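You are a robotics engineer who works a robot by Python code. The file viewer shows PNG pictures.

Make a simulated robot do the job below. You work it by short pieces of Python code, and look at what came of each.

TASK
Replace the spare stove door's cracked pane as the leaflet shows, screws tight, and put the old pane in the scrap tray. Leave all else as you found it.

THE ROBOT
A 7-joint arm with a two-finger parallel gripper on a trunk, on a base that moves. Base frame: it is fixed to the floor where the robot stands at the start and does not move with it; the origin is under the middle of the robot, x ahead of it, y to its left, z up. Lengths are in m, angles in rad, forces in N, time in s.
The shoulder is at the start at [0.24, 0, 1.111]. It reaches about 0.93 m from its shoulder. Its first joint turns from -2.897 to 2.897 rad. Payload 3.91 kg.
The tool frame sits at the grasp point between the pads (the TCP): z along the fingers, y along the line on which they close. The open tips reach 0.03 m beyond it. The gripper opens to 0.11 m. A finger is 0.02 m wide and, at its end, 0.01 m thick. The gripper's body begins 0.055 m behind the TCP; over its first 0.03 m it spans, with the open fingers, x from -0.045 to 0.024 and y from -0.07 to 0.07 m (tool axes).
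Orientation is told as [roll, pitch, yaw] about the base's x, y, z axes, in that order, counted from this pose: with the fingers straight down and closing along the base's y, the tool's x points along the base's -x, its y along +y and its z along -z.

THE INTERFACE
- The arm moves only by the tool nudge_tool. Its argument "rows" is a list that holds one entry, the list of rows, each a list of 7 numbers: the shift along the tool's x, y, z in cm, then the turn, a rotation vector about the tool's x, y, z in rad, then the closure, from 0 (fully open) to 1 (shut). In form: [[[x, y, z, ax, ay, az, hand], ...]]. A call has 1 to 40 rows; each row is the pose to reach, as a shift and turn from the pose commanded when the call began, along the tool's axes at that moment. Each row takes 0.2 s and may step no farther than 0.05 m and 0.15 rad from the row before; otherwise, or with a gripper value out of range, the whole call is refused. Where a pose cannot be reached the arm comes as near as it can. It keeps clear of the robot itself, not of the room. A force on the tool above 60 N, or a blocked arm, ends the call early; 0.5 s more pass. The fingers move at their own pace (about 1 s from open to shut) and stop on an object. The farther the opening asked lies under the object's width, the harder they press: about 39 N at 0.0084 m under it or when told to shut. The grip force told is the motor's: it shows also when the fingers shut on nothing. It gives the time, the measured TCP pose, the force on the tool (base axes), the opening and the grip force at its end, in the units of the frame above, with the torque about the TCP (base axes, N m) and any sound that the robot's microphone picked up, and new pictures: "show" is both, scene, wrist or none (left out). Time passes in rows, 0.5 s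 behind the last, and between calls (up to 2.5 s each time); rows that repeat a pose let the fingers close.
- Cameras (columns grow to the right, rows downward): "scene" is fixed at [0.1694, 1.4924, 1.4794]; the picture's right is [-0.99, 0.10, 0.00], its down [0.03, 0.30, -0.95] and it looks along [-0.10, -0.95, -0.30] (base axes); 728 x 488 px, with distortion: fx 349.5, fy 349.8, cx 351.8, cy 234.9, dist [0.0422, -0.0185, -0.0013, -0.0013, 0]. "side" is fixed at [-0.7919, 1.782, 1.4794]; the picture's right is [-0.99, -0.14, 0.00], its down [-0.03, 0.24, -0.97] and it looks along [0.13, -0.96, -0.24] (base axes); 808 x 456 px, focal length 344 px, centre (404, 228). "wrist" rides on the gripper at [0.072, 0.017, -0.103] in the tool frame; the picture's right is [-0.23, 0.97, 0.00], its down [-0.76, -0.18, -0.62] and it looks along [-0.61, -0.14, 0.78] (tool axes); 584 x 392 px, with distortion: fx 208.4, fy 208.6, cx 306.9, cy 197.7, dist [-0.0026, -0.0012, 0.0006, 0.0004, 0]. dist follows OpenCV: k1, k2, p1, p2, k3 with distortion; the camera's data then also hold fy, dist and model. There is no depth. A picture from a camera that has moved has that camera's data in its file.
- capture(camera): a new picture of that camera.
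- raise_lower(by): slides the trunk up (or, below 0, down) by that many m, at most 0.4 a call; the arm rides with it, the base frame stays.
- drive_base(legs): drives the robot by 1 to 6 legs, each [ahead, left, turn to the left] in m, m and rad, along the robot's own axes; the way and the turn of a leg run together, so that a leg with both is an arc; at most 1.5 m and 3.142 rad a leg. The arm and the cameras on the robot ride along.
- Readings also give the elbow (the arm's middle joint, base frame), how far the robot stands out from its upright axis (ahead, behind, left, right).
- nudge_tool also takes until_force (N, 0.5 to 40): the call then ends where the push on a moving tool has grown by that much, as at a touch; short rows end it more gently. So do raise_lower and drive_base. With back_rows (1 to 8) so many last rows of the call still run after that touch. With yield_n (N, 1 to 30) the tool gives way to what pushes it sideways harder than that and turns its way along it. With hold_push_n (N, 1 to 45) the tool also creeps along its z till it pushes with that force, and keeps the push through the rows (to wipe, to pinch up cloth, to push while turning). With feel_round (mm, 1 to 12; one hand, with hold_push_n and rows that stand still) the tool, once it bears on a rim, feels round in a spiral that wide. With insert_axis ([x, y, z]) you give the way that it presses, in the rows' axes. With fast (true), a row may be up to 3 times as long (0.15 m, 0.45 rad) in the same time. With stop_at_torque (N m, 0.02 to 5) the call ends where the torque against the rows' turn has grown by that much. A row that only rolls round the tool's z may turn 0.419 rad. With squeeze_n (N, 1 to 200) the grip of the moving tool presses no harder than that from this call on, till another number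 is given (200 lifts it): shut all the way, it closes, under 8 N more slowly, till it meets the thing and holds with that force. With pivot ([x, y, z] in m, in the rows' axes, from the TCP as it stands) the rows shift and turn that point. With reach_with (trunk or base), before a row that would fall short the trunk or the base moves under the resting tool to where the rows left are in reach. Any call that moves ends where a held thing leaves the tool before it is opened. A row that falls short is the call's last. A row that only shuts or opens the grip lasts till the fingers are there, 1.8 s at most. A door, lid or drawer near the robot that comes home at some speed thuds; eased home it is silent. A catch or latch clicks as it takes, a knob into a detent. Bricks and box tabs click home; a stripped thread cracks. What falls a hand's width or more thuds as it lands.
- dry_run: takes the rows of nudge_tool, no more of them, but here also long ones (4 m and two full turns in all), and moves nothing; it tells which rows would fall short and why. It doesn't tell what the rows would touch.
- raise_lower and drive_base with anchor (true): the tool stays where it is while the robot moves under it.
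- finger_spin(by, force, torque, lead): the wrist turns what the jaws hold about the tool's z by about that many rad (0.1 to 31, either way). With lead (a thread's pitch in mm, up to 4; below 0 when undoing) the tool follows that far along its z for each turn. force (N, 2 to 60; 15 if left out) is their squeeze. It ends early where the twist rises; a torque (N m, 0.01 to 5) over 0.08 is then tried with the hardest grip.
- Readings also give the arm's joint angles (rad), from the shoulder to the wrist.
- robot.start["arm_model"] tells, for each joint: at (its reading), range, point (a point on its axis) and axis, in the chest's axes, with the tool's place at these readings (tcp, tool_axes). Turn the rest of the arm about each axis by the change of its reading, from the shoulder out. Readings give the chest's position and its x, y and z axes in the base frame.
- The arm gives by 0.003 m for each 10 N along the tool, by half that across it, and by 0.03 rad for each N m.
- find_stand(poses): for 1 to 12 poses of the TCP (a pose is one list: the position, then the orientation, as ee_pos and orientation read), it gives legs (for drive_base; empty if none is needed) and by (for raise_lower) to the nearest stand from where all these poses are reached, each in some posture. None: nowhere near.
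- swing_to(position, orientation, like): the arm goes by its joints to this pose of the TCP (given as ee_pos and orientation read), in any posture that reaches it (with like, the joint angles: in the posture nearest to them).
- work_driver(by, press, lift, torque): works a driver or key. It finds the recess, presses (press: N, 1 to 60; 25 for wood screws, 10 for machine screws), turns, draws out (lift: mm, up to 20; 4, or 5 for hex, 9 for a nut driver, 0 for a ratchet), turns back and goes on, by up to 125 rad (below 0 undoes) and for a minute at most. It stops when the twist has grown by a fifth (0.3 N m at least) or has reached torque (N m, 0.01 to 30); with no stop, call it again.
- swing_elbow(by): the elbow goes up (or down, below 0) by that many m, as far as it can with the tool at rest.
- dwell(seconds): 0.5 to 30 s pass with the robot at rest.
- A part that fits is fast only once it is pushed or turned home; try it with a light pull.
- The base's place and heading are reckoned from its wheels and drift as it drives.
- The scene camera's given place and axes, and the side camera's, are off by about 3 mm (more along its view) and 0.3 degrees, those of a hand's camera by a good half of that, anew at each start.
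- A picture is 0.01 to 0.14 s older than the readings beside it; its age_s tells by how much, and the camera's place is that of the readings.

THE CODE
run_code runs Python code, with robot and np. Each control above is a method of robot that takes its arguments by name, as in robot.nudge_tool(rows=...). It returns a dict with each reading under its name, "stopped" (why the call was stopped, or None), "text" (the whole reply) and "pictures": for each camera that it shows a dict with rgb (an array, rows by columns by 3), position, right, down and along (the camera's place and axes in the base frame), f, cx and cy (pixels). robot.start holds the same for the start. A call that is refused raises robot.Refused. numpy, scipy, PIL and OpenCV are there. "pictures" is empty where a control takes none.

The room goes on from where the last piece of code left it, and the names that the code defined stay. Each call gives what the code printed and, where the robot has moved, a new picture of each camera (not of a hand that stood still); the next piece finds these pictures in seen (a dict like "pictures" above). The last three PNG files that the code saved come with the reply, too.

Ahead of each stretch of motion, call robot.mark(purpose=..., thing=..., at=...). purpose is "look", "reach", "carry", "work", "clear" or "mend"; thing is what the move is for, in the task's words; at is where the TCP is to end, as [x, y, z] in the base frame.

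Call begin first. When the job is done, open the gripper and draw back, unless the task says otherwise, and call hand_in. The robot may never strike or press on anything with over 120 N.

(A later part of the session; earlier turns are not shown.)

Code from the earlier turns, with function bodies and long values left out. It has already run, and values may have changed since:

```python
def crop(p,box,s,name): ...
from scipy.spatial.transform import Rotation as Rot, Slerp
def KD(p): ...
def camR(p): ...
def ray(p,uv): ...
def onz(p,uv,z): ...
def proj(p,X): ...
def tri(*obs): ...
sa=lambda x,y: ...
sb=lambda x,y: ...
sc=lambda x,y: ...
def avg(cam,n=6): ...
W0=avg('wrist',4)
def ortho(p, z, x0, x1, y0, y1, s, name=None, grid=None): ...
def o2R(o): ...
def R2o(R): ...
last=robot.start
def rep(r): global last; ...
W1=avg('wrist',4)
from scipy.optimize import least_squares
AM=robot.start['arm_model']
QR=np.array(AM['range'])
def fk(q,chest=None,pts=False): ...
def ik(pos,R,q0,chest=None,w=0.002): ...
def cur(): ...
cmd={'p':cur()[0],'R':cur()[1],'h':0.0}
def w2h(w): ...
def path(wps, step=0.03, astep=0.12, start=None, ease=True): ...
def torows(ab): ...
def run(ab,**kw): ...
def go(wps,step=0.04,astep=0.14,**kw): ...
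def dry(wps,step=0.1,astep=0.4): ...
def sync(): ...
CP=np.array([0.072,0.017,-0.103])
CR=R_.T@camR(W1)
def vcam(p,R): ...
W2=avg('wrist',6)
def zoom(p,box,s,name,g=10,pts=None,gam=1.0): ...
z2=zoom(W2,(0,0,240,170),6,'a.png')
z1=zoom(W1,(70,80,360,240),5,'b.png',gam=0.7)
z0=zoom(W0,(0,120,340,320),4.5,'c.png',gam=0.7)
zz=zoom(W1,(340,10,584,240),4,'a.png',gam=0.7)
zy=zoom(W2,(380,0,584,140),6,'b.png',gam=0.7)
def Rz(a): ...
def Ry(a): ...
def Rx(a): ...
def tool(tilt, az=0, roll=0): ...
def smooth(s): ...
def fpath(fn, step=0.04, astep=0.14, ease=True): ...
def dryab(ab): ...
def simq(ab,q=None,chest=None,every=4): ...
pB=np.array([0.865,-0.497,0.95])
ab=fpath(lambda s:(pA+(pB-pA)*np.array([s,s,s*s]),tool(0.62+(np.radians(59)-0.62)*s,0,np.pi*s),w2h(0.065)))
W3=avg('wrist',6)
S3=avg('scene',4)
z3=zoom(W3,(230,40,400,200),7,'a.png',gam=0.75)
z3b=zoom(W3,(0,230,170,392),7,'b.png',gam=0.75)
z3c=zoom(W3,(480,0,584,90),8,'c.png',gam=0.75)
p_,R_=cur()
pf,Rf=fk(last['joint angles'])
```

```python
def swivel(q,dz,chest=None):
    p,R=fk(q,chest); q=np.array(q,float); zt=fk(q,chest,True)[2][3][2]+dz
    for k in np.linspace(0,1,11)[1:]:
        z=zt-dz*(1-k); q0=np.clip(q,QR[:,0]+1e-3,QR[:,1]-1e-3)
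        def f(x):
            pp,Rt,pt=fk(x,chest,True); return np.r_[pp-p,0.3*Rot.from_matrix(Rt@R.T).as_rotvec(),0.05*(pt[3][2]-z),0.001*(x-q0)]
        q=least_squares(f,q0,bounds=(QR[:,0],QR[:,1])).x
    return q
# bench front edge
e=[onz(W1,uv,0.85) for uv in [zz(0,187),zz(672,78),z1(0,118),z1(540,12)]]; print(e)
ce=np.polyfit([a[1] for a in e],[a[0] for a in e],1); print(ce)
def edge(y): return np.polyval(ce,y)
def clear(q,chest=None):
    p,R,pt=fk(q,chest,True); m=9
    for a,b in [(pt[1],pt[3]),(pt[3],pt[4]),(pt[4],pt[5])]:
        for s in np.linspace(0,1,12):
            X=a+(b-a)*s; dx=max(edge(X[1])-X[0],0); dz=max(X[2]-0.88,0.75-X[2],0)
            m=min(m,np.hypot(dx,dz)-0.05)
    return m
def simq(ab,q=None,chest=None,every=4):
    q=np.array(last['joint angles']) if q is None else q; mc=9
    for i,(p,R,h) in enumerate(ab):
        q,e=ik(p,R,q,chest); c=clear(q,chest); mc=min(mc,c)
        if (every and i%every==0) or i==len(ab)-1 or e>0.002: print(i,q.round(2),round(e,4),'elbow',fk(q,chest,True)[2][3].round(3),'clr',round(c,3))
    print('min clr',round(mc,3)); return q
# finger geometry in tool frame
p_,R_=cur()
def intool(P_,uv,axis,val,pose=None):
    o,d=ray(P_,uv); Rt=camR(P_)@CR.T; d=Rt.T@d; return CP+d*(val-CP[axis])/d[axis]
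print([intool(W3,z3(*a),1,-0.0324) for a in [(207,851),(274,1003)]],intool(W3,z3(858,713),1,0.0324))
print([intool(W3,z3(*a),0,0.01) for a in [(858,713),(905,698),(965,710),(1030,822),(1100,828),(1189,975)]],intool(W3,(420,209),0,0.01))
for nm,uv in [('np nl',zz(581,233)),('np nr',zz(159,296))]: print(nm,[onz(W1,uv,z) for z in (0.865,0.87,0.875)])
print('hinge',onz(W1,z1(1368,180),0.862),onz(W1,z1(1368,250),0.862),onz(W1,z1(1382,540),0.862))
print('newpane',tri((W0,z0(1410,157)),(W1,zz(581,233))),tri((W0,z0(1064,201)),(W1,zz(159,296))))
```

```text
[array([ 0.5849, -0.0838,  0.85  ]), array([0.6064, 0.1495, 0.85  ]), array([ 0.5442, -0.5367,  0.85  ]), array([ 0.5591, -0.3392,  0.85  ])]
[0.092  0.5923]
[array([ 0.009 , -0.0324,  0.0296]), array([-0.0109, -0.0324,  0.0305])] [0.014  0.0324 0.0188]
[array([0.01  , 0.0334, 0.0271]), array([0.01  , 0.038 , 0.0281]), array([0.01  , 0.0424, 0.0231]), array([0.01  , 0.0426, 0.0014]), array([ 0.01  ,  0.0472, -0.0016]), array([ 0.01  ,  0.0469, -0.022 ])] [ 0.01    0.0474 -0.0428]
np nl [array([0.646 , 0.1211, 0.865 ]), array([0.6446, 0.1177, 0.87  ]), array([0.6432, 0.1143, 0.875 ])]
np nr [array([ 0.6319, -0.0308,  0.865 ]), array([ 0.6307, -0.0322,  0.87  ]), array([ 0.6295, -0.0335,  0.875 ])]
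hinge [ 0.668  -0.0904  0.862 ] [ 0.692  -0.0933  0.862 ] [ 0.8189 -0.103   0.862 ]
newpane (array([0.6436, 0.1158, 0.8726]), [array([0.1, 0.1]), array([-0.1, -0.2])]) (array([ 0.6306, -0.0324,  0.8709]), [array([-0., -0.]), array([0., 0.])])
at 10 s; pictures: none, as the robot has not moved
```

```python
from scipy.interpolate import PchipInterpolator
def spl(wps,step=0.04,astep=0.14,start=None,ease=True):
    # smooth path through waypoints (p,R,h)
    W_=[start or (cmd['p'],cmd['R'],cmd['h'])]
    for p,R,h in wps: W_.append((W_[-1][0] if p is None else np.array(p,float),W_[-1][1] if R is None else R,W_[-1][2] if h is None else h))
    d=[max(np.linalg.norm(b[0]-a[0])/step,np.linalg.norm(Rot.from_matrix(a[1].T@b[1]).as_rotvec())/astep,1e-3) for a,b in zip(W_,W_[1:])]
    t=np.r_[0,np.cumsum(d)];t/=t[-1]
    fp=PchipInterpolator(t,np.array([w[0] for w in W_])); fr=Slerp(t,Rot.from_matrix([w[1] for w in W_]))
    def fn(s):
        s=min(max(s,0),1); k=min(max(np.searchsorted(t,s-1e-9),1),len(W_)-1)
        return fp(s),fr(s).as_matrix(),W_[k][2]
    return fpath(fn,step,astep,ease)
print('feet',[onz(S3,uv,0.01) for uv in [(318,401),(366,395),(318,361),(358,360)]])
T59=np.radians(58)
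drv_rear=np.array([0.912,-0.5022,0.865]); drv_az=-0.04
def dvec(az): return np.array([np.cos(az),np.sin(az),0])
def g1(rear,az):
    R=tool(T59,az,np.pi); tip=rear+0.052*dvec(az); tip[2]=0.8615; return tip-0.03*R[:,2],R
park_rear=np.array([0.560,-0.056,0.865]); park_az=-0.082
pG,RG=g1(drv_rear,drv_az); pP,RP=g1(park_rear,park_az)
RH=tool(np.pi/2,park_az,np.pi); pH=park_rear+0.030*dvec(park_az)
Z=np.array([0,0,1.])
for dz in (0.12,0.2):
    print('==',dz); q=swivel(last['joint angles'],dz); print(q.round(2))
    a1=spl([(pG+0.03*Z,RG,None),(pG,RG,None)]); q=simq(a1,q,every=0)
    a2=spl([(pG+0.07*Z,RG,None),(pP+0.08*Z,RP,None),(pP,RP,None),(pH,RH,None)],start=a1[-1]); q=simq(a2,q,every=3)
```

```text
feet [array([ 0.1892, -0.1009,  0.01  ]), array([-0.0818, -0.1164,  0.01  ]), array([ 0.1853, -0.443 ,  0.01  ]), array([-0.0739, -0.425 ,  0.01  ])]
== 0.12
[ 1.57  1.14 -1.46  2.04 -2.34  0.91  0.48]
4 [ 1.37  1.08 -1.48  1.75 -2.47  0.8   0.49] 0.0 elbow [ 0.415 -0.576  0.943] clr 0.016
min clr 0.016
0 [ 1.37  1.11 -1.46  1.77 -2.44  0.82  0.5 ] 0.0 elbow [ 0.417 -0.58   0.953] clr 0.03
3 [ 1.4   1.13 -1.42  2.03 -2.49  1.03  0.65] 0.0 elbow [ 0.407 -0.588  0.962] clr 0.058
6 [ 1.42  1.05 -1.51  2.35 -2.68  1.29  0.85] 0.0 elbow [ 0.4   -0.575  0.934] clr 0.05
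9 [ 1.26  1.03 -1.61  2.57 -2.86  1.59  1.07] 0.0115 elbow [ 0.447 -0.553  0.926] clr 0.04
10 [ 1.1   1.15 -1.64  2.57 -2.86  1.7   1.27] 0.0301 elbow [ 0.499 -0.546  0.962] clr 0.043
11 [ 0.91  1.22 -1.66  2.57 -2.86  1.86  1.43] 0.0426 elbow [ 0.551 -0.516  0.983] clr 0.053
12 [ 0.71  1.31 -1.69  2.57 -2.81  2.01  1.64] 0.0482 elbow [ 0.604 -0.471  1.015] clr 0.085
13 [ 0.47  1.65 -1.79  2.57 -2.51  2.01  2.1 ] 0.047 elbow [ 0.654 -0.403  1.132] clr 0.146
14 [ 0.25  1.81 -1.85  2.57 -2.31  2.01  2.37] 0.0397 elbow [ 0.667 -0.327  1.189] clr 0.164
15 [ 0.08  1.9  -1.88  2.57 -2.16  2.01  2.56] 0.0272 elbow [ 0.664 -0.264  1.219] clr 0.184
16 [-0.03  1.9  -1.96  2.57 -2.15  2.01  2.67] 0.0154 elbow [ 0.663 -0.23   1.215] clr 0.177
17 [-0.06  1.84 -2.1   2.57 -2.27  2.    2.74] 0.0043 elbow [ 0.668 -0.218  1.19 ] clr 0.147
18 [-0.18  1.85 -2.26  2.54 -2.3   2.01  2.87] 0.0 elbow [ 0.66  -0.18   1.189] clr 0.131
19 [-0.35  1.91 -2.41  2.49 -2.25  2.01  3.  ] 0.01 elbow [ 0.638 -0.129  1.205] clr 0.126
20 [-0.43  1.93 -2.49  2.44 -2.24  2.01  3.  ] 0.0352 elbow [ 0.625 -0.106  1.212] clr 0.117
21 [-0.52  1.96 -2.57  2.38 -2.21  2.01  3.  ] 0.0596 elbow [ 0.609 -0.083  1.219] clr 0.111
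22 [-0.54  1.97 -2.57  2.37 -2.18  2.01  3.  ] 0.0733 elbow [ 0.603 -0.078  1.226] clr 0.114
min clr 0.03
== 0.2
[ 1.58  1.39 -1.61  2.04 -2.35  0.73  0.72]
4 [ 1.37  1.28 -1.65  1.75 -2.48  0.67  0.73] 0.0 elbow [ 0.419 -0.601  1.005] clr 0.056
min clr 0.056
0 [ 1.37  1.31 -1.63  1.77 -2.44  0.69  0.73] 0.0 elbow [ 0.42  -0.605  1.018] clr 0.076
3 [ 1.42  1.35 -1.57  2.03 -2.48  0.89  0.87] 0.0 elbow [ 0.405 -0.613  1.034] clr 0.109
6 [ 1.42  1.29 -1.61  2.35 -2.66  1.18  1.07] 0.0 elbow [ 0.404 -0.607  1.009] clr 0.097
9 [ 1.24  1.25 -1.66  2.57 -2.8   1.53  1.28] 0.0115 elbow [ 0.461 -0.581  0.993] clr 0.081
10 [ 1.09  1.26 -1.67  2.57 -2.82  1.67  1.37] 0.0301 elbow [ 0.508 -0.557  0.998] clr 0.073
11 [ 0.91  1.28 -1.67  2.57 -2.83  1.84  1.49] 0.0426 elbow [ 0.557 -0.52   1.004] clr 0.074
12 [ 0.71  1.31 -1.69  2.57 -2.81  2.01  1.64] 0.0482 elbow [ 0.604 -0.471  1.016] clr 0.086
13 [ 0.47  1.65 -1.79  2.57 -2.51  2.01  2.1 ] 0.047 elbow [ 0.654 -0.403  1.132] clr 0.146
14 [ 0.25  1.81 -1.85  2.57 -2.31  2.01  2.37] 0.0397 elbow [ 0.667 -0.327  1.189] clr 0.164
15 [ 0.08  1.9  -1.88  2.57 -2.16  2.01  2.56] 0.0272 elbow [ 0.664 -0.264  1.219] clr 0.184
16 [-0.03  1.9  -1.96  2.57 -2.15  2.01  2.67] 0.0154 elbow [ 0.663 -0.23   1.215] clr 0.177
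17 [-0.06  1.84 -2.1   2.57 -2.27  2.    2.74] 0.0043 elbow [ 0.668 -0.218  1.19 ] clr 0.147
18 [-0.18  1.85 -2.26  2.54 -2.3   2.01  2.87] 0.0 elbow [ 0.66  -0.18   1.189] clr 0.131
19 [-0.35  1.91 -2.41  2.49 -2.25  2.01  3.  ] 0.01 elbow [ 0.638 -0.129  1.205] clr 0.126
20 [-0.43  1.93 -2.49  2.44 -2.24  2.01  3.  ] 0.0352 elbow [ 0.625 -0.106  1.212] clr 0.117
21 [-0.52  1.96 -2.57  2.38 -2.21  2.01  3.  ] 0.0596 elbow [ 0.609 -0.083  1.219] clr 0.111
22 [-0.54  1.97 -2.57  2.37 -2.18  2.01  3.  ] 0.0733 elbow [ 0.603 -0.078  1.226] clr 0.114
min clr 0.073
at 10 s; pictures: none, as the robot has not moved
```

```python
for uv in [(152,253),(474,205),(120,306),(522,262)]:
    print(uv,[intool(W3,uv,0,x) for x in (0.012,0.018,0.024)])
ch=np.array(last['chest position'])
for dz,dx,dy in [(0.2,-0.19,0),(0.2,-0.22,-0.03),(0.16,-0.21,-0.05)]:
    print('==',dz,dx,dy); q=swivel(last['joint angles'],dz)
    a1=spl([(pG+0.03*Z,RG,None),(pG,RG,None),(pG+0.07*Z,RG,None)]); q=simq(a1,q,every=0)
    D=np.array([dx,dy,0])
    a2=spl([(pP+0.07*Z,RP,None),(pP,RP,None),(pH,RH,None)],start=(pG+0.07*Z+D,RG,0)); q=simq(a2,q,ch+D,every=3)
    a3=spl([(pH+0.06*Z,RH,None),((0.74,-0.17,1.08),tool(0,0,np.pi),None)],start=a2[-1]); q=simq(a3,q,ch+D,every=4)
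```

```text
(152, 253) [array([ 0.012 , -0.0689, -0.045 ]), array([ 0.018 , -0.0603, -0.0508]), array([ 0.024 , -0.0517, -0.0566])]
(474, 205) [array([ 0.012 ,  0.0637, -0.0471]), array([ 0.018 ,  0.059 , -0.0527]), array([ 0.024 ,  0.0543, -0.0582])]
(120, 306) [array([ 0.012 , -0.0666, -0.0685]), array([ 0.018 , -0.0582, -0.072 ]), array([ 0.024 , -0.0499, -0.0754])]
(522, 262) [array([ 0.012 ,  0.0622, -0.0702]), array([ 0.018 ,  0.0577, -0.0734]), array([ 0.024 ,  0.0532, -0.0767])]
== 0.2 -0.19 0
5 [ 1.37  1.4  -1.58  1.8  -2.34  0.73  0.72] 0.0 elbow [ 0.422 -0.611  1.05 ] clr 0.118
min clr 0.069
0 [ 1.37  1.38 -1.57  1.85 -2.39  0.78  0.77] 0.0 elbow [ 0.232 -0.61   1.044] clr 0.125
3 [ 1.31  1.3  -1.58  2.12 -2.61  1.06  1.01] 0.0 elbow [ 0.252 -0.597  1.017] clr 0.129
6 [ 1.12  1.25 -1.6   2.28 -2.77  1.36  1.21] 0.0 elbow [ 0.308 -0.564  0.999] clr 0.143
9 [ 0.82  1.23 -1.6   2.33 -2.86  1.67  1.38] 0.0 elbow [ 0.386 -0.494  0.99 ] clr 0.129
12 [ 0.49  1.29 -1.65  2.26 -2.86  1.87  1.62] 0.0 elbow [ 0.449 -0.402  1.008] clr 0.117
15 [ 0.26  1.68 -2.16  2.2  -2.86  1.78  2.26] 0.0 elbow [ 0.484 -0.334  1.132] clr 0.138
18 [-0.08  1.79 -2.54  2.09 -2.86  1.98  2.64] 0.0 elbow [ 0.484 -0.223  1.162] clr 0.125
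min clr 0.117
0 [-0.06  1.84 -2.51  2.12 -2.84  1.98  2.63] 0.0 elbow [ 0.481 -0.228  1.18 ] clr 0.134
4 [ 0.3   2.16 -2.05  2.3  -2.45  1.49  2.31] 0.0 elbow [ 0.431 -0.332  1.299] clr 0.207
8 [ 0.62  2.12 -1.64  1.99 -1.72  1.22  1.51] 0.0 elbow [ 0.398 -0.423  1.298] clr 0.293
12 [ 0.48  1.95 -1.6   1.28 -1.25  1.6   0.8 ] 0.0 elbow [ 0.442 -0.395  1.243] clr 0.329
13 [ 0.43  1.93 -1.62  1.14 -1.23  1.68  0.72] 0.0 elbow [ 0.45  -0.38   1.235] clr 0.32
min clr 0.134
== 0.2 -0.22 -0.03
5 [ 1.37  1.4  -1.58  1.8  -2.34  0.73  0.72] 0.0 elbow [ 0.422 -0.611  1.05 ] clr 0.118
min clr 0.069
0 [ 1.37  1.38 -1.57  1.85 -2.38  0.78  0.77] 0.0 elbow [ 0.203 -0.64   1.045] clr 0.126
3 [ 1.28  1.31 -1.57  2.08 -2.61  1.04  1.  ] 0.0 elbow [ 0.23  -0.624  1.019] clr 0.132
6 [ 1.09  1.26 -1.58  2.22 -2.75  1.32  1.19] 0.0 elbow [ 0.288 -0.589  1.003] clr 0.146
9 [ 0.8   1.24 -1.58  2.24 -2.85  1.6   1.35] 0.0 elbow [ 0.361 -0.52   0.994] clr 0.141
12 [ 0.45  1.26 -1.56  2.16 -2.86  1.82  1.52] 0.0 elbow [ 0.422 -0.42   1.002] clr 0.13
15 [ 0.33  1.49 -1.93  2.08 -2.86  1.71  1.95] 0.0 elbow [ 0.447 -0.387  1.069] clr 0.136
18 [-0.05  1.77 -2.43  1.99 -2.86  1.86  2.52] 0.0 elbow [ 0.455 -0.262  1.157] clr 0.135
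19 [-0.1   1.77 -2.49  1.96 -2.86  1.9   2.58] 0.0 elbow [ 0.453 -0.245  1.157] clr 0.132
min clr 0.122
0 [-0.08  1.82 -2.47  2.   -2.84  1.89  2.56] 0.0 elbow [ 0.451 -0.249  1.173] clr 0.139
4 [ 0.21  2.16 -2.1   2.16 -2.42  1.43  2.28] 0.0 elbow [ 0.407 -0.335  1.297] clr 0.207
8 [ 0.5   2.12 -1.71  1.85 -1.7   1.2   1.47] 0.0 elbow [ 0.386 -0.418  1.296] clr 0.293
12 [ 0.33  1.93 -1.66  1.08 -1.26  1.62  0.74] 0.0 elbow [ 0.429 -0.378  1.237] clr 0.326
13 [ 0.27  1.91 -1.67  0.91 -1.24  1.7   0.65] 0.0 elbow [ 0.436 -0.358  1.228] clr 0.317
min clr 0.139
== 0.16 -0.21 -0.05
5 [ 1.37  1.29 -1.49  1.8  -2.34  0.81  0.61] 0.0 elbow [ 0.422 -0.603  1.015] clr 0.091
min clr 0.048
0 [ 1.36  1.28 -1.49  1.85 -2.39  0.85  0.66] 0.0 elbow [ 0.213 -0.651  1.009] clr 0.122
3 [ 1.28  1.2  -1.51  2.09 -2.62  1.11  0.91] 0.0 elbow [ 0.239 -0.632  0.983] clr 0.128
6 [ 1.08  1.16 -1.53  2.23 -2.79  1.38  1.1 ] 0.0 elbow [ 0.295 -0.594  0.967] clr 0.139
9 [ 0.77  1.22 -1.57  2.25 -2.86  1.63  1.35] 0.0 elbow [ 0.374 -0.531  0.987] clr 0.129
12 [ 0.41  1.26 -1.56  2.15 -2.86  1.84  1.53] 0.0 elbow [ 0.437 -0.427  1.003] clr 0.119
15 [ 0.29  1.44 -1.89  2.06 -2.86  1.76  1.92] 0.0 elbow [ 0.459 -0.391  1.054] clr 0.124
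18 [-0.07  1.73 -2.39  1.97 -2.86  1.89  2.48] 0.0 elbow [ 0.466 -0.273  1.145] clr 0.13
19 [-0.12  1.74 -2.45  1.94 -2.86  1.93  2.53] 0.0 elbow [ 0.463 -0.256  1.146] clr 0.128
min clr 0.114
0 [-0.11  1.78 -2.43  1.98 -2.84  1.93  2.52] 0.0 elbow [ 0.462 -0.261  1.162] clr 0.136
4 [ 0.19  2.09 -2.03  2.14 -2.42  1.51  2.23] 0.0 elbow [ 0.429 -0.35   1.276] clr 0.207
8 [ 0.45  2.11 -1.7   1.85 -1.71  1.24  1.51] 0.0 elbow [ 0.404 -0.426  1.292] clr 0.293
12 [ 0.31  1.93 -1.63  1.11 -1.27  1.63  0.8 ] 0.0 elbow [ 0.441 -0.392  1.235] clr 0.322
13 [ 0.26  1.9  -1.65  0.95 -1.25  1.7   0.7 ] 0.0 elbow [ 0.447 -0.374  1.227] clr 0.313
min clr 0.136
at 10 s; pictures: none, as the robot has not moved
```

```python
import time
_A=np.array(AM['axis']);_A=_A/np.linalg.norm(_A,axis=1)[:,None];_P=np.array(AM['point']);_at=np.array(AM['at']);_T=np.array(AM['tcp']);_TA=np.array(AM['tool_axes']).T
_K=[np.array([[0,-a[2],a[1]],[a[2],0,-a[0]],[-a[1],a[0],0]]) for a in _A]; I3=np.eye(3)
def fkj(q,chest=None):
    chest=np.array(last['chest position']) if chest is None else chest
    R=np.array(last['chest axes']).T;t=np.array(chest,float);pt=np.zeros((7,3));ax=np.zeros((7,3))
    for i in range(7):
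        pt[i]=R@_P[i]+t;ax[i]=R@_A[i];d=q[i]-_at[i]
        R=R@(I3+np.sin(d)*_K[i]+(1-np.cos(d))*_K[i]@_K[i]); t=pt[i]-R@_P[i]
    p=R@_T+t
    return p,R@_TA,pt,np.vstack([np.cross(ax,p-pt).T,ax.T])
def fk(q,chest=None,pts=False):
    a=fkj(q,chest); return a[:3] if pts else a[:2]
def ikfree(p,R,q,chest=None,n=30):
    q=np.array(q,float)
    for i in range(n):
        pp,Rt,pt,J=fkj(q,chest); e=np.r_[p-pp,Rot.from_matrix(R@Rt.T).as_rotvec()]
        if np.linalg.norm(e)<1e-5: break
        dq=J.T@np.linalg.solve(J@J.T+1e-5*np.eye(6),e); q+=dq*min(1,0.4/np.abs(dq).max())
    return q,np.linalg.norm(e)
def manifold(p,R,q,chest=None,n=110,show=5):
    q,e=ikfree(p,R,q,chest,100); prev=None; out=[]
    if e>1e-3: print('unreach'); return
    for i in range(n):
        v=np.linalg.svd(fkj(q,chest)[3])[2][-1]
        if prev is not None and v@prev<0: v=-v
        prev=v; q,e=ikfree(p,R,q+0.1*v,chest); w=(q+np.pi)%(2*np.pi)-np.pi
        m=min((w-QR[:,0]).min(),(QR[:,1]-w).min()); out.append((w,m))
        if i%show==0 and m>0: print('  ',w.round(2),'marg',round(m,2),'elb',fkj(w,chest)[2][3].round(2),'clr',round(clear(w,chest),2))
    return out
for D in [(-0.22,-0.03,0),(-0.22,0.05,0),(-0.22,0.0,-0.12)]:
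    print(D); manifold(pH,RH,last['joint angles'],ch+np.array(D),show=4)
```

```text
(-0.22, -0.03, 0)
   [ 1.05 -0.54 -1.43  1.96  1.78  0.38  0.78] marg 0.6 elb [ 0.04 -0.13  0.8 ] clr 0.15
   [ 1.   -0.28 -1.55  1.96  1.84  0.62  0.9 ] marg 0.6 elb [ 0.07 -0.2   0.77] clr 0.15
   [ 1.09 -0.09 -1.77  1.96  1.9   0.81  0.99] marg 0.6 elb [ 0.11 -0.25  0.75] clr 0.15
   [ 1.35 -0.04 -2.06  1.96  1.92  0.86  1.01] marg 0.5 elb [ 0.12 -0.26  0.75] clr 0.15
   [ 1.63 -0.03 -2.35  1.96  1.93  0.87  1.02] marg 0.22 elb [ 0.13 -0.27  0.75] clr 0.15
   [-2.7  -0.06  1.93  1.96  1.95  0.94  1.05] marg 0.16 elb [ 0.14 -0.28  0.75] clr 0.15
   [-2.49 -0.16  1.65  1.96  2.    1.04  1.1 ] marg 0.37 elb [ 0.17 -0.31  0.76] clr 0.15
   [-2.49 -0.4   1.49  1.96  2.1   1.25  1.22] marg 0.37 elb [ 0.23 -0.36  0.78] clr 0.15
   [-2.56 -0.64  1.38  1.96  2.24  1.45  1.36] marg 0.31 elb [ 0.29 -0.39  0.82] clr 0.15
   [-2.64 -0.88  1.28  1.96  2.4   1.63  1.53] marg 0.22 elb [ 0.35 -0.4   0.87] clr 0.14
   [-2.74 -1.1   1.17  1.96  2.58  1.78  1.72] marg 0.05 elb [ 0.4  -0.4   0.94] clr 0.1
(-0.22, 0.05, 0)
   [ 1.08 -0.66 -1.19  2.1   2.71  0.21 -0.19] marg 0.15 elb [ 0.03 -0.02  0.82] clr 0.15
   [ 1.03 -0.59 -1.2   2.1   2.47  0.25  0.11] marg 0.4 elb [ 0.03 -0.04  0.81] clr 0.15
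   [ 0.94 -0.48 -1.19  2.1   2.25  0.34  0.4 ] marg 0.46 elb [ 0.03 -0.08  0.79] clr 0.15
   [ 0.77 -0.32 -1.13  2.1   2.12  0.47  0.65] marg 0.46 elb [ 0.05 -0.13  0.77] clr 0.15
   [ 0.5  -0.2  -0.95  2.1   2.08  0.59  0.79] marg 0.46 elb [ 0.07 -0.17  0.75] clr 0.15
   [ 0.2  -0.15 -0.7   2.1   2.07  0.66  0.85] marg 0.46 elb [ 0.08 -0.19  0.75] clr 0.15
   [-0.09 -0.12 -0.43  2.1   2.07  0.7   0.88] marg 0.46 elb [ 0.08 -0.21  0.75] clr 0.15
   [-0.38 -0.11 -0.16  2.1   2.07  0.73  0.91] marg 0.46 elb [ 0.09 -0.22  0.75] clr 0.15
   [-0.67 -0.11  0.11  2.1   2.08  0.76  0.93] marg 0.46 elb [ 0.1  -0.23  0.75] clr 0.15
   [-0.97 -0.12  0.38  2.1   2.08  0.79  0.96] marg 0.46 elb [ 0.1  -0.24  0.75] clr 0.15
   [-1.26 -0.14  0.64  2.1   2.08  0.83  0.99] marg 0.46 elb [ 0.11 -0.25  0.75] clr 0.15
   [-1.56 -0.19  0.9   2.1   2.09  0.89  1.03] marg 0.46 elb [ 0.13 -0.27  0.75] clr 0.15
   [-1.84 -0.3   1.1   2.1   2.12  1.    1.11] marg 0.46 elb [ 0.15 -0.3   0.76] clr 0.15
   [-2.07 -0.5   1.19  2.1   2.18  1.18  1.25] marg 0.46 elb [ 0.2  -0.35  0.79] clr 0.15
   [-2.24 -0.73  1.18  2.1   2.28  1.38  1.41] marg 0.42 elb [ 0.27 -0.38  0.84] clr 0.15
   [-2.38 -0.97  1.13  2.1   2.41  1.56  1.59] marg 0.18 elb [ 0.33 -0.4   0.89] clr 0.15
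(-0.22, 0.0, -0.12)
   [ 0.48  0.42 -1.33  2.2   2.3   1.32  0.88] marg 0.36 elb [ 0.25 -0.31  0.67] clr 0.15
   [ 0.55  0.65 -1.51  2.2   2.39  1.49  1.04] marg 0.36 elb [ 0.3  -0.36  0.71] clr 0.15
   [ 0.55  0.9  -1.64  2.2   2.52  1.65  1.24] marg 0.34 elb [ 0.36 -0.39  0.77] clr 0.13
   [ 0.52  1.15 -1.74  2.2   2.68  1.77  1.45] marg 0.19 elb [ 0.4  -0.4   0.84] clr 0.1
   [ 0.46  1.38 -1.85  2.2   2.85  1.86  1.68] marg 0.01 elb [ 0.43 -0.4   0.91] clr 0.08
   [-0.01  2.13 -2.42  2.2  -2.7   1.79  2.59] marg 0.03 elb [ 0.42 -0.25  1.16] clr 0.14
   [-1.35  2.13  2.42  2.2  -2.21  1.04 -2.84] marg 0.03 elb [0.19 0.04 1.16] clr 0.15
   [-1.53  1.96  2.22  2.2  -2.19  0.86 -2.68] marg 0.2 elb [0.14 0.07 1.11] clr 0.15
   [-1.66  1.76  2.06  2.2  -2.22  0.67 -2.47] marg 0.36 elb [0.1  0.09 1.04] clr 0.15
   [-1.75  1.57  1.94  2.2  -2.32  0.5  -2.23] marg 0.36 elb [0.07 0.09 0.98] clr 0.15
   [-1.8   1.41  1.86  2.2  -2.49  0.39 -1.94] marg 0.36 elb [0.05 0.08 0.92] clr 0.15
   [-1.84  1.3   1.81  2.2  -2.71  0.33 -1.64] marg 0.15 elb [0.04 0.07 0.89] clr 0.15
   [-1.89  1.02  1.69  2.2   2.84  0.31 -0.74] marg 0.02 elb [0.04 0.03 0.8 ] clr 0.15
   [-1.9   0.92  1.64  2.2   2.61  0.35 -0.43] marg 0.25 elb [0.04 0.01 0.77] clr 0.15
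   [-1.91  0.78  1.58  2.2   2.41  0.43 -0.14] marg 0.36 elb [ 0.05 -0.02  0.74] clr 0.15
   [-1.9   0.59  1.47  2.2   2.27  0.57  0.13] marg 0.36 elb [ 0.07 -0.07  0.69] clr 0.15
   [-1.81  0.39  1.3   2.2   2.2   0.73  0.34] marg 0.36 elb [ 0.1  -0.12  0.66] clr 0.15
   [-1.62  0.25  1.03  2.2   2.19  0.86  0.47] marg 0.36 elb [ 0.12 -0.16  0.65] clr 0.15
at 10 s; pictures: none, as the robot has not moved
```

```python
for dz,dx,dy,tz in [(0.33,-0.22,0.0,-0.15),(0.33,-0.22,0.0,-0.20),(0.33,-0.24,0.03,-0.15)]:
    print('==',dz,dx,dy,tz); q=swivel(last['joint angles'],dz); print(q.round(2))
    a1=spl([(pG+0.03*Z,RG,None),(pG,RG,None),(pG+0.07*Z,RG,None),((0.82,-0.1,pG[2]+0.07-tz),RP,None)]); q=simq(a1,q,every=4)
    D=np.array([dx,dy,tz])
    a2=spl([(pP+0.04*Z,RP,None),(pP,RP,None),(pH,RH,None)],start=(a1[-1][0]+D,RP,0)); q=simq(a2,q,ch+D,every=3)
    manifold(pH,RH,q,ch+D,n=20,show=2)
```

```text
== 0.33 -0.22 0.0 -0.15
[ 1.52  1.77 -1.86  2.04 -2.56  0.47  1.26]
0 [ 1.46  1.77 -1.87  1.97 -2.54  0.47  1.25] 0.0 elbow [ 0.39  -0.619  1.173] clr 0.123
4 [ 1.31  1.75 -1.9   1.79 -2.49  0.47  1.24] 0.0 elbow [ 0.443 -0.606  1.164] clr 0.111
8 [ 1.3   2.   -1.73  2.02 -2.3   0.66  1.36] 0.0 elbow [ 0.439 -0.58   1.255] clr 0.225
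12 [ 1.11  2.11 -1.59  2.21 -2.24  0.99  1.61] 0.0 elbow [ 0.486 -0.533  1.295] clr 0.264
16 [ 0.71  2.16 -1.58  2.22 -2.14  1.33  1.83] 0.0 elbow [ 0.567 -0.44   1.313] clr 0.276
17 [ 0.65  2.16 -1.58  2.2  -2.13  1.36  1.85] 0.0 elbow [ 0.577 -0.424  1.313] clr 0.276
min clr 0.072
0 [ 0.59  2.16 -1.6   2.2  -2.13  1.4   1.88] 0.0 elbow [ 0.367 -0.41   1.16 ] clr 0.187
3 [ 0.4   2.06 -1.83  2.23 -2.39  1.53  2.1 ] 0.0 elbow [ 0.408 -0.367  1.123] clr 0.153
6 [ 0.25  2.01 -2.09  2.24 -2.8   1.81  2.28] 0.0 elbow [ 0.429 -0.325  1.099] clr 0.134
7 [ 0.23  2.   -2.14  2.23 -2.86  1.85  2.3 ] 0.0 elbow [ 0.432 -0.317  1.095] clr 0.129
min clr 0.129
   [ 0.19  2.05 -2.18  2.23 -2.81  1.84  2.36] marg 0.05 elb [ 0.43 -0.31  1.11] clr 0.13
   [ 0.12  2.13 -2.27  2.23 -2.74  1.8   2.46] marg 0.03 elb [ 0.42 -0.28  1.13] clr 0.14
== 0.33 -0.22 0.0 -0.2
[ 1.52  1.77 -1.86  2.04 -2.56  0.47  1.26]
0 [ 1.46  1.77 -1.87  1.98 -2.54  0.47  1.25] 0.0 elbow [ 0.39  -0.619  1.173] clr 0.123
4 [ 1.31  1.74 -1.9   1.79 -2.5   0.47  1.24] 0.0 elbow [ 0.443 -0.606  1.161] clr 0.109
8 [ 1.32  2.05 -1.75  1.96 -2.22  0.58  1.3 ] 0.0 elbow [ 0.431 -0.574  1.271] clr 0.239
12 [ 1.21  2.16 -1.53  2.15 -2.11  0.89  1.48] 0.0 elbow [ 0.455 -0.537  1.314] clr 0.29
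16 [ 0.87  2.16 -1.43  2.18 -2.05  1.28  1.66] 0.0 elbow [ 0.535 -0.474  1.317] clr 0.288
18 [ 0.69  2.16 -1.44  2.15 -2.03  1.41  1.73] 0.0 elbow [ 0.568 -0.434  1.317] clr 0.286
min clr 0.07
0 [ 0.64  2.16 -1.47  2.15 -2.04  1.43  1.76] 0.0 elbow [ 0.357 -0.419  1.116] clr 0.187
3 [ 0.47  2.1  -1.69  2.22 -2.3   1.53  2.  ] 0.0 elbow [ 0.393 -0.381  1.09 ] clr 0.153
6 [ 0.33  2.08 -1.95  2.27 -2.73  1.77  2.2 ] 0.0 elbow [ 0.412 -0.344  1.075] clr 0.136
7 [ 0.3   2.07 -2.    2.26 -2.79  1.81  2.22] 0.0 elbow [ 0.416 -0.337  1.072] clr 0.131
min clr 0.131
   [ 0.27  2.12 -2.04  2.26 -2.75  1.79  2.28] marg 0.04 elb [ 0.41 -0.33  1.09] clr 0.14
== 0.33 -0.24 0.03 -0.15
[ 1.52  1.77 -1.86  2.04 -2.56  0.47  1.26]
0 [ 1.46  1.77 -1.87  1.97 -2.54  0.47  1.25] 0.0 elbow [ 0.39  -0.619  1.173] clr 0.123
4 [ 1.31  1.75 -1.9   1.79 -2.49  0.47  1.24] 0.0 elbow [ 0.443 -0.606  1.164] clr 0.111
8 [ 1.3   2.   -1.73  2.02 -2.3   0.66  1.36] 0.0 elbow [ 0.439 -0.58   1.255] clr 0.225
12 [ 1.11  2.11 -1.59  2.21 -2.24  0.99  1.61] 0.0 elbow [ 0.486 -0.533  1.295] clr 0.264
16 [ 0.71  2.16 -1.58  2.22 -2.14  1.33  1.83] 0.0 elbow [ 0.567 -0.44   1.313] clr 0.276
17 [ 0.65  2.16 -1.58  2.2  -2.13  1.36  1.85] 0.0 elbow [ 0.577 -0.424  1.313] clr 0.276
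min clr 0.072
0 [ 0.6   2.14 -1.64  2.19 -2.16  1.37  1.88] 0.0 elbow [ 0.349 -0.385  1.153] clr 0.188
3 [ 0.47  2.03 -1.89  2.25 -2.57  1.54  2.12] 0.0 elbow [ 0.385 -0.359  1.112] clr 0.152
6 [ 0.27  2.08 -2.21  2.24 -2.86  1.76  2.38] 0.0 elbow [ 0.399 -0.3    1.118] clr 0.141
min clr 0.141
   [ 0.23  2.12 -2.25  2.24 -2.83  1.74  2.43] marg 0.04 elb [ 0.39 -0.29  1.13] clr 0.14
at 10 s; pictures: none, as the robot has not moved
```

```python
def flip(q):
    q=np.array(q,float); q[4]+=np.pi if q[4]<0 else -np.pi; q[5]*=-1; q[6]+=np.pi if q[6]<0 else -np.pi; return q
q=swivel(last['joint angles'],0.24); print(q.round(2))
a1=spl([(pG+0.03*Z,RG,None),(pG,RG,None),(pG+0.10*Z,RG,None)]); q=simq(a1,q,every=0)
D=np.array([-0.21,-0.02,0]); c2=ch+D
a2=spl([(pP+0.09*Z,RP,None)],start=(a1[-1][0]+D,RG,0)); q2=flip(simq(a2,q,c2,every=0)); print(q2)
tipT=RG.T@(np.array([1.106,-0.51,0.865])-pG)
for s in np.linspace(0,1,11):
    p,R=fk(q+(q2-q)*s,c2); print(round(s,1),p,p+R@tipT,(p+R@np.array([-0.045,0,-0.055]))[2].round(3))
a3=spl([(pP,RP,None),(pH,RH,None)],start=a2[-1]); q3=simq(a3,q2,c2,every=3)
a4=spl([(pH+0.06*Z,RH,None),((0.74,-0.17,1.08),tool(0,0,np.pi),None),((0.71,-0.52,1.07),None,None)],start=a3[-1]); q4=simq(a4,q3,c2,every=4)
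```

```text
[ 1.57  1.51 -1.69  2.04 -2.38  0.64  0.85]
6 [ 1.37  1.57 -1.63  1.81 -2.27  0.67  0.83] 0.0 elbow [ 0.424 -0.616  1.108] clr 0.156
min clr 0.064
13 [ 0.42  1.41 -1.59  2.19 -2.72  1.84  1.65] 0.0 elbow [ 0.447 -0.403  1.054] clr 0.154
min clr 0.154
[ 0.4177  1.4109 -1.5903  2.1871  0.417  -1.8427 -1.4898]
0.0 [ 0.7285 -0.5233  0.9774] [ 0.896 -0.53   0.965] 0.968
0.1 [ 0.7396 -0.3881  0.9969] [ 0.8989 -0.335   1.0043] 0.98
0.2 [ 0.73   -0.2769  1.0388] [ 0.8672 -0.1903  1.0825] 1.007
0.3 [ 0.7135 -0.1984  1.0899] [ 0.8292 -0.1087  1.1724] 1.044
0.4 [ 0.7016 -0.1508  1.1347] [ 0.8065 -0.0813  1.2461] 1.079
0.5 [ 0.6991 -0.1249  1.1597] [ 0.8064 -0.0858  1.283 ] 1.101
0.6 [ 0.7021 -0.1087  1.157 ] [ 0.822  -0.0987  1.2743] 1.102
0.7 [ 0.7008 -0.0937  1.1267] [ 0.8379 -0.1039  1.2233] 1.079
0.8 [ 0.6841 -0.0774  1.0761] [ 0.8375 -0.0967  1.1419] 1.038
0.9 [ 0.6455 -0.0634  1.0181] [ 0.8101 -0.0825  1.0467] 0.993
1.0 [ 0.5864 -0.0582  0.9674] [ 0.7535 -0.0719  0.955 ] 0.958
0 [ 0.42  1.39 -1.63  2.18  0.38 -1.83 -1.47] 0.0 elbow [ 0.445 -0.404  1.046] clr 0.147
3 [ 0.41  1.33 -1.87  2.12  0.11 -1.77 -1.34] 0.0 elbow [ 0.44  -0.398  1.014] clr 0.109
6 [ 0.32  1.34 -2.09  2.03 -0.28 -1.89 -1.19] 0.0 elbow [ 0.447 -0.372  1.012] clr 0.093
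7 [ 0.3   1.34 -2.12  2.01 -0.33 -1.91 -1.17] 0.0 elbow [ 0.448 -0.366  1.012] clr 0.09
min clr 0.09
0 [ 0.31  1.37 -2.09  2.04 -0.31 -1.92 -1.2 ] 0.0 elbow [ 0.45  -0.37   1.022] clr 0.097
4 [ 0.45  1.46 -1.63  2.17  0.29 -1.77 -1.51] 0.0 elbow [ 0.445 -0.416  1.07 ] clr 0.163
8 [ 0.45  1.51 -1.25  1.77  0.97 -1.72 -1.96] 0.0 elbow [ 0.447 -0.418  1.102] clr 0.196
12 [ 0.29  1.62 -1.12  1.09  1.34 -1.94 -2.4 ] 0.0 elbow [ 0.461 -0.365  1.143] clr 0.231
16 [ 0.52  1.6  -1.09  1.1   1.37 -2.01 -2.61] 0.0 elbow [ 0.435 -0.444  1.138] clr 0.233
20 [ 0.75  1.6  -1.09  1.06  1.35 -2.   -2.88] 0.0 elbow [ 0.391 -0.515  1.137] clr 0.243
22 [ 0.82  1.6  -1.1   1.01  1.33 -1.98 -3.  ] 0.0 elbow [ 0.375 -0.533  1.138] clr 0.248
min clr 0.097
at 10 s; pictures: none, as the robot has not moved
```

```python
robot.mark(purpose='reach',thing='screwdriver',at=pG.tolist())
rep(robot.swing_elbow(by=0.24))
r=run(spl([(pG+0.018*Z,RG,w2h(0.055))]))
W4=avg('wrist',4)
z4=zoom(W4,(200,0,440,260),4,'a.png',pts=[drv_rear,[1.106,-0.51,0.865],[0.9293,-0.5005,0.8795]],gam=0.8)
print(intool(W4,(0,0),0,0), cur()[1].T@(np.array([0.96,-0.5041,0.865])-cur()[0]))
```

```text
t 12.0 stop None pos [0.863, -0.4973, 0.9502] ori [-0.002, 1.029, 3.14] F [0.4, -0.5, 0.1] T [-0.02, -0.03, -0.03] w 0.0647 gf 0.0 
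 q [1.571, 1.489, -1.669, 2.037, -2.368, 0.661, 0.826] elbow [0.3547, -0.627, 1.0765]
t 13.3 stop None pos [0.9374, -0.5045, 0.8925] ori [-0.006, 1.012, 3.096] F [-0.1, -0.1, 0.4] T [0.0, 0.0, 0.04] w 0.0547 gf 0.0 
 q [1.37, 1.386, -1.696, 1.763, -2.452, 0.632, 0.826] elbow [0.4207, -0.6045, 1.0369]
  | joints allow a turn about the tool's z of: [3.142, -4.712]
  err mm [-1.1 -1.2 -2.9] rot [ 0.003  0.    -0.001]
[ 0.      0.2336 -0.3124] [-0.0114 -0.0012  0.0337]
at 13 s; pictures: scene, wrist, side, a.png
```

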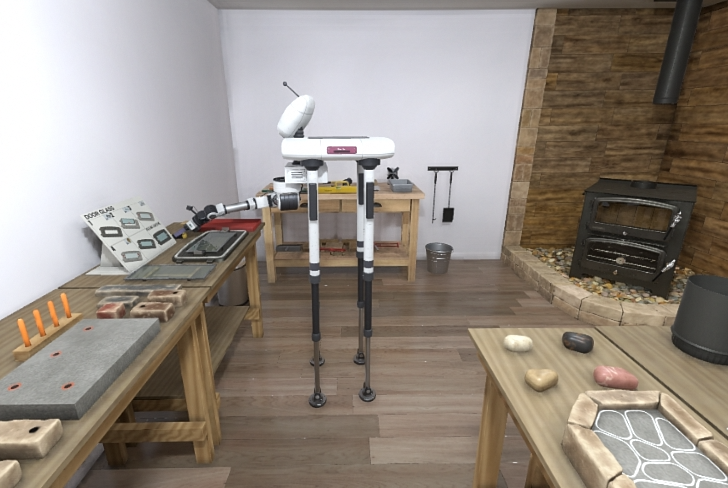

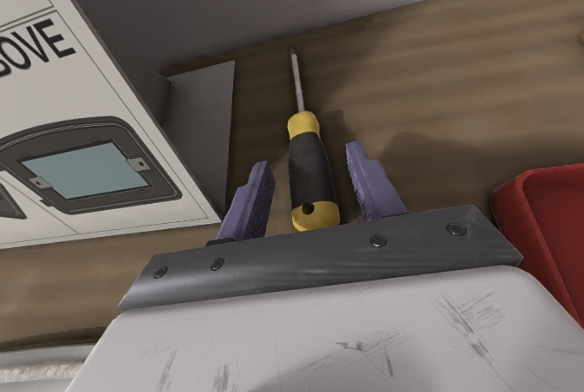

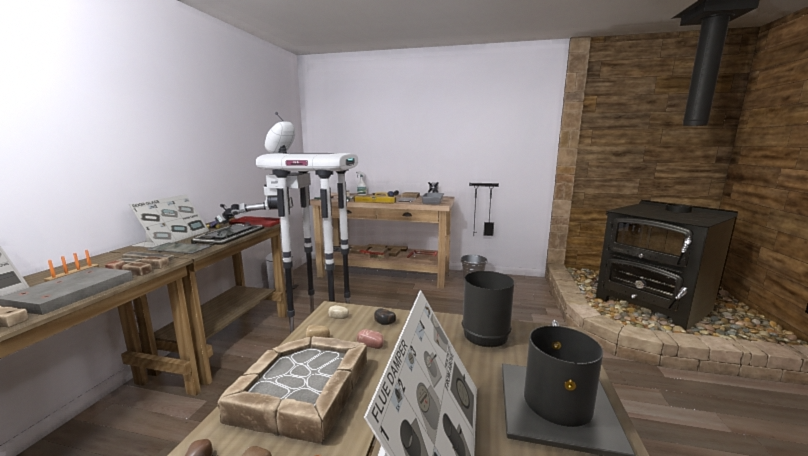

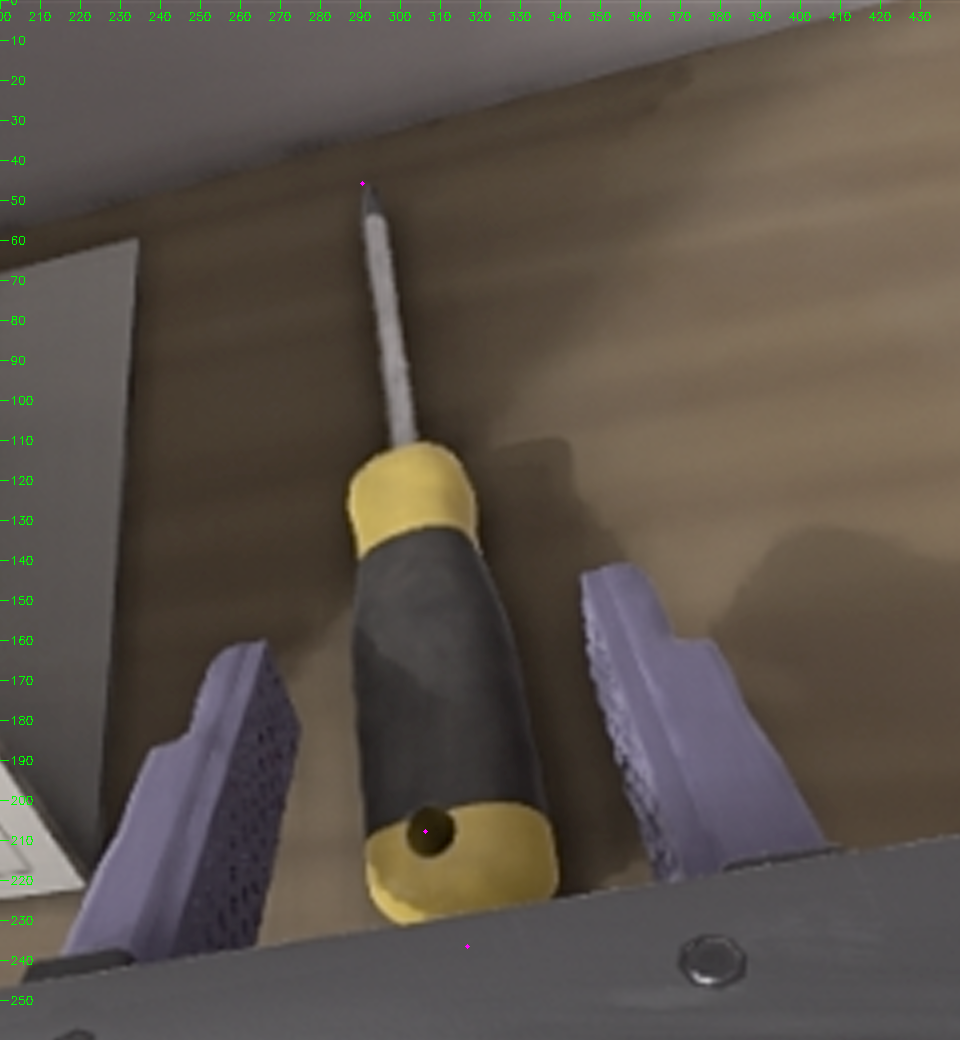

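```python
c=robot.capture(camera='wrist'); print(c['text']); 
def refresh():
    global last
    c=robot.capture(camera='wrist')
    if 'ee_pos' in c: last=c
    return c
refresh(); off=cur()[0]-cmd['p']; print(off)
r=run(path([(pG-np.array([0,0,off[2]])+np.array([0,0.0005,0.0]),RG,None)],step=0.005),until_force=4)
```

```text
taken
[-0.0011 -0.0012 -0.0029]
t 14.5 stop None pos [0.9369, -0.5036, 0.8804] ori [-0.007, 1.014, 3.094] F [0.5, -0.6, -0.6] T [-0.03, -0.02, 0.02] w 0.0547 gf 0.1 
 q [1.368, 1.363, -1.716, 1.756, -2.491, 0.62, 0.843] elbow [0.4238, -0.6054, 1.0322]
  | joints allow a turn about the tool's z of: [3.142, -4.712]
  err mm [-1.6 -0.8  0.1] rot [ 0.004 -0.002 -0.002]
at 14 s; pictures: scene, wrist, side
```

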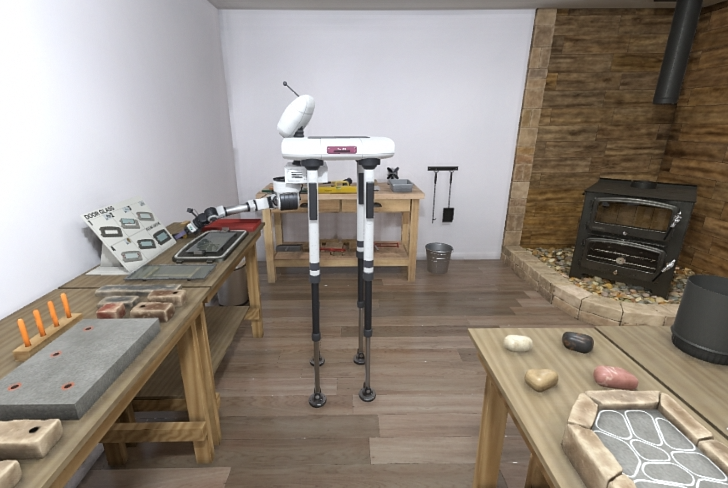

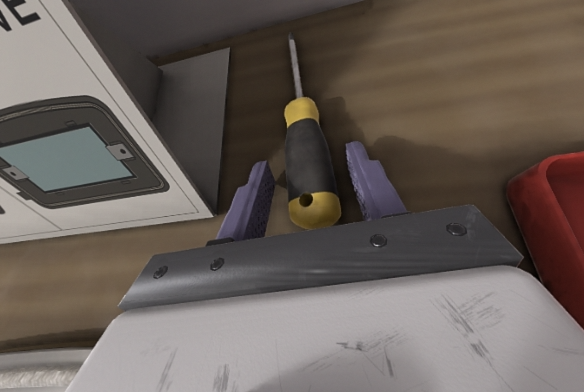

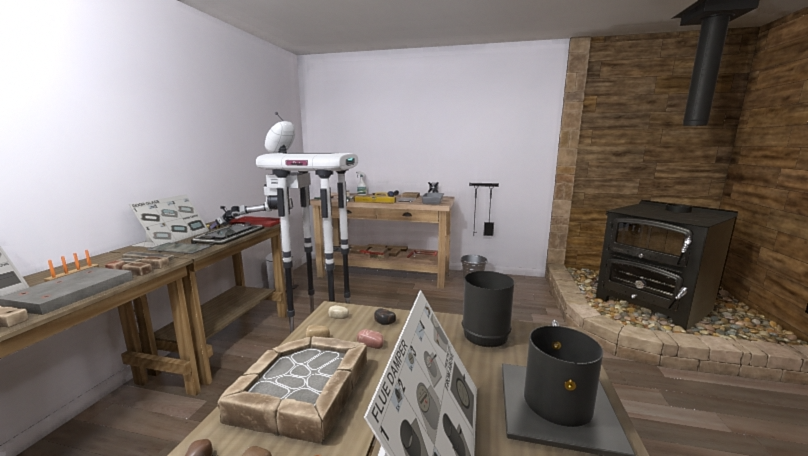

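```python
def campose(Wp):
    Rt=camR(Wp)@CR.T; return np.array(Wp['position'])-Rt@CP,Rt
for Wp,c_ in [(W2,(0.84,-0.24,1.13)),(W3,pB),(W4,pG+0.018*Z),(seen['wrist'],cmd['p'])]: print((campose(Wp)[0]-np.array(c_))*1000)
print((fk(last['joint angles'])[0]-cmd['p'])*1000)
pg=pG+np.array([0,0.0005,0])
r=run([(pg,RG,cmd['h']),(pg,RG,1.0)],squeeze_n=25)
W5=avg('wrist',3); zoom(W5,(200,0,440,260),4,'a.png',gam=0.8); print((campose(W5)[0]-cmd['p'])*1000)
```

```text
[-3.4349  0.5007 -1.3415]
[-1.9519 -0.0672 -0.3004]
[-0.9998 -1.6157 -2.3849]
[-1.6054  0.5292 -1.392 ]
[-1.4171  0.14   -1.1862]
t 15.9 stop None pos [0.9369, -0.5037, 0.8755] ori [-0.007, 1.014, 3.094] F [0.1, 0.2, -0.1] T [-0.01, 0.03, 0.01] w 0.033 gf 21.2 
 q [1.368, 1.356, -1.717, 1.751, -2.494, 0.618, 0.84] elbow [0.4219, -0.6051, 1.0306]
  | joints allow a turn about the tool's z of: [3.142, -4.712]
  err mm [-1.6 -0.9 -1.9] rot [ 0.004 -0.002 -0.002]
[-1.5257 -0.7854 -0.8451]
at 16 s; pictures: scene, wrist, side, a.png
```

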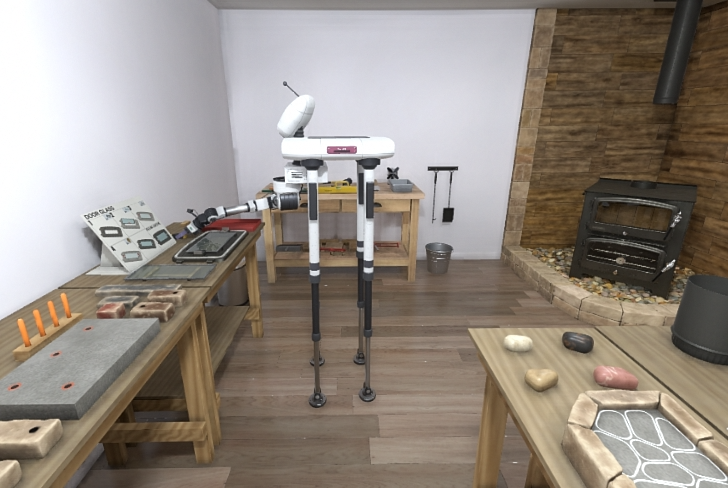

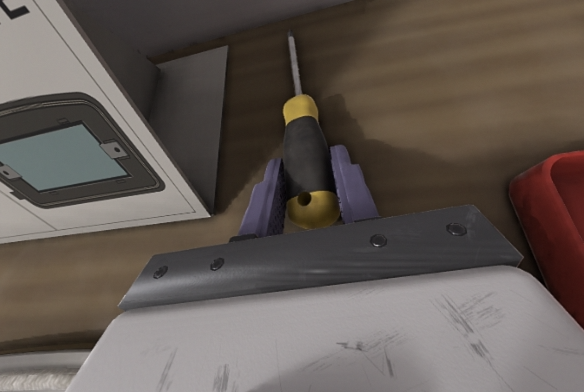

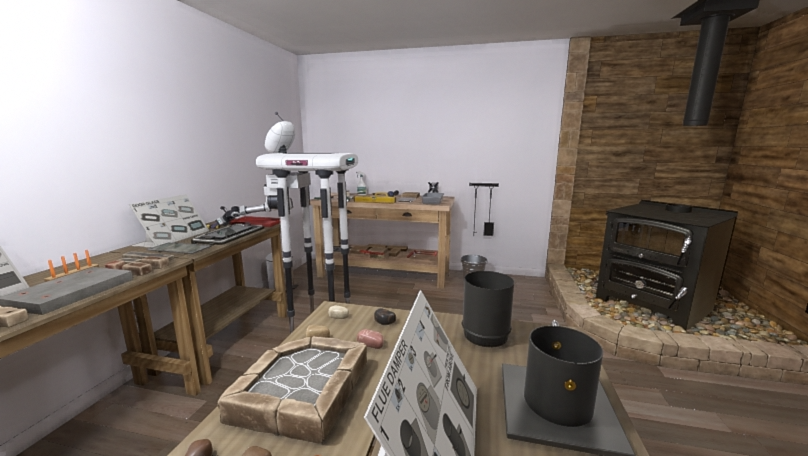

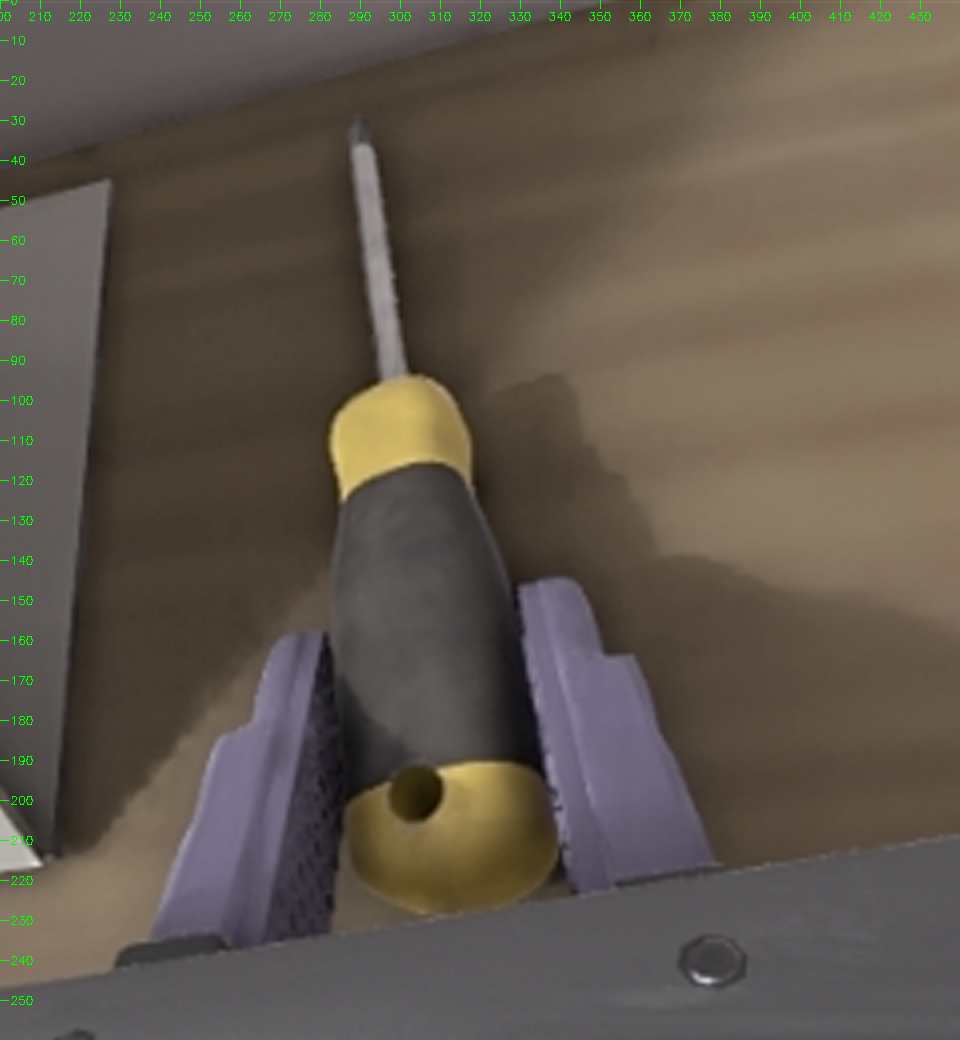

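```python
robot.mark(purpose='carry',thing='screwdriver',at=pP.tolist())
r=run(spl([(pg+np.array([-0.01,0,0.10]),RG,1.0)]))
W6=avg('wrist',3)
print(np.abs(W6['rgb'][100:220,290:320].astype(float)-W5['rgb'][100:220,290:320]).mean())
if r['grip_width']>0.028:
    r=rep(robot.drive_base(legs=[[-0.21,-0.02,0]])); sync(); print(r['robot x, y, heading'],r['chest position'])
W7=avg('wrist',6); zoom(W7,(0,0,584,300),2.7,'a.png',gam=0.8,g=20)
```

```text
t 17.1 stop None pos [0.9276, -0.5036, 0.9773] ori [-0.004, 1.011, 3.098] F [-0.7, -0.6, -0.2] T [0.04, 0.08, 0.01] w 0.0326 gf 21.7 
 q [1.4, 1.543, -1.613, 1.841, -2.265, 0.695, 0.806] elbow [0.4128, -0.6193, 1.1011]
  | joints allow a turn about the tool's z of: [3.142, -4.887]
  err mm [-0.9 -0.8 -0.1] rot [ 0.002  0.001 -0.   ]
5.207129629629629
t 19.1 stop None pos [0.7149, -0.5262, 0.9767] ori [-0.005, 1.011, 3.09] F [-0.4, -1.0, -1.0] T [-0.02, 0.07, 0.0] w 0.0326 gf 21.8 
 q [1.398, 1.543, -1.613, 1.841, -2.265, 0.693, 0.808] elbow [0.2016, -0.6385, 1.0968]
[-0.1336, -0.2879, -0.005] [0.0062, -0.2869, 1.1119]
at 19 s; pictures: scene, wrist, side, a.png
```

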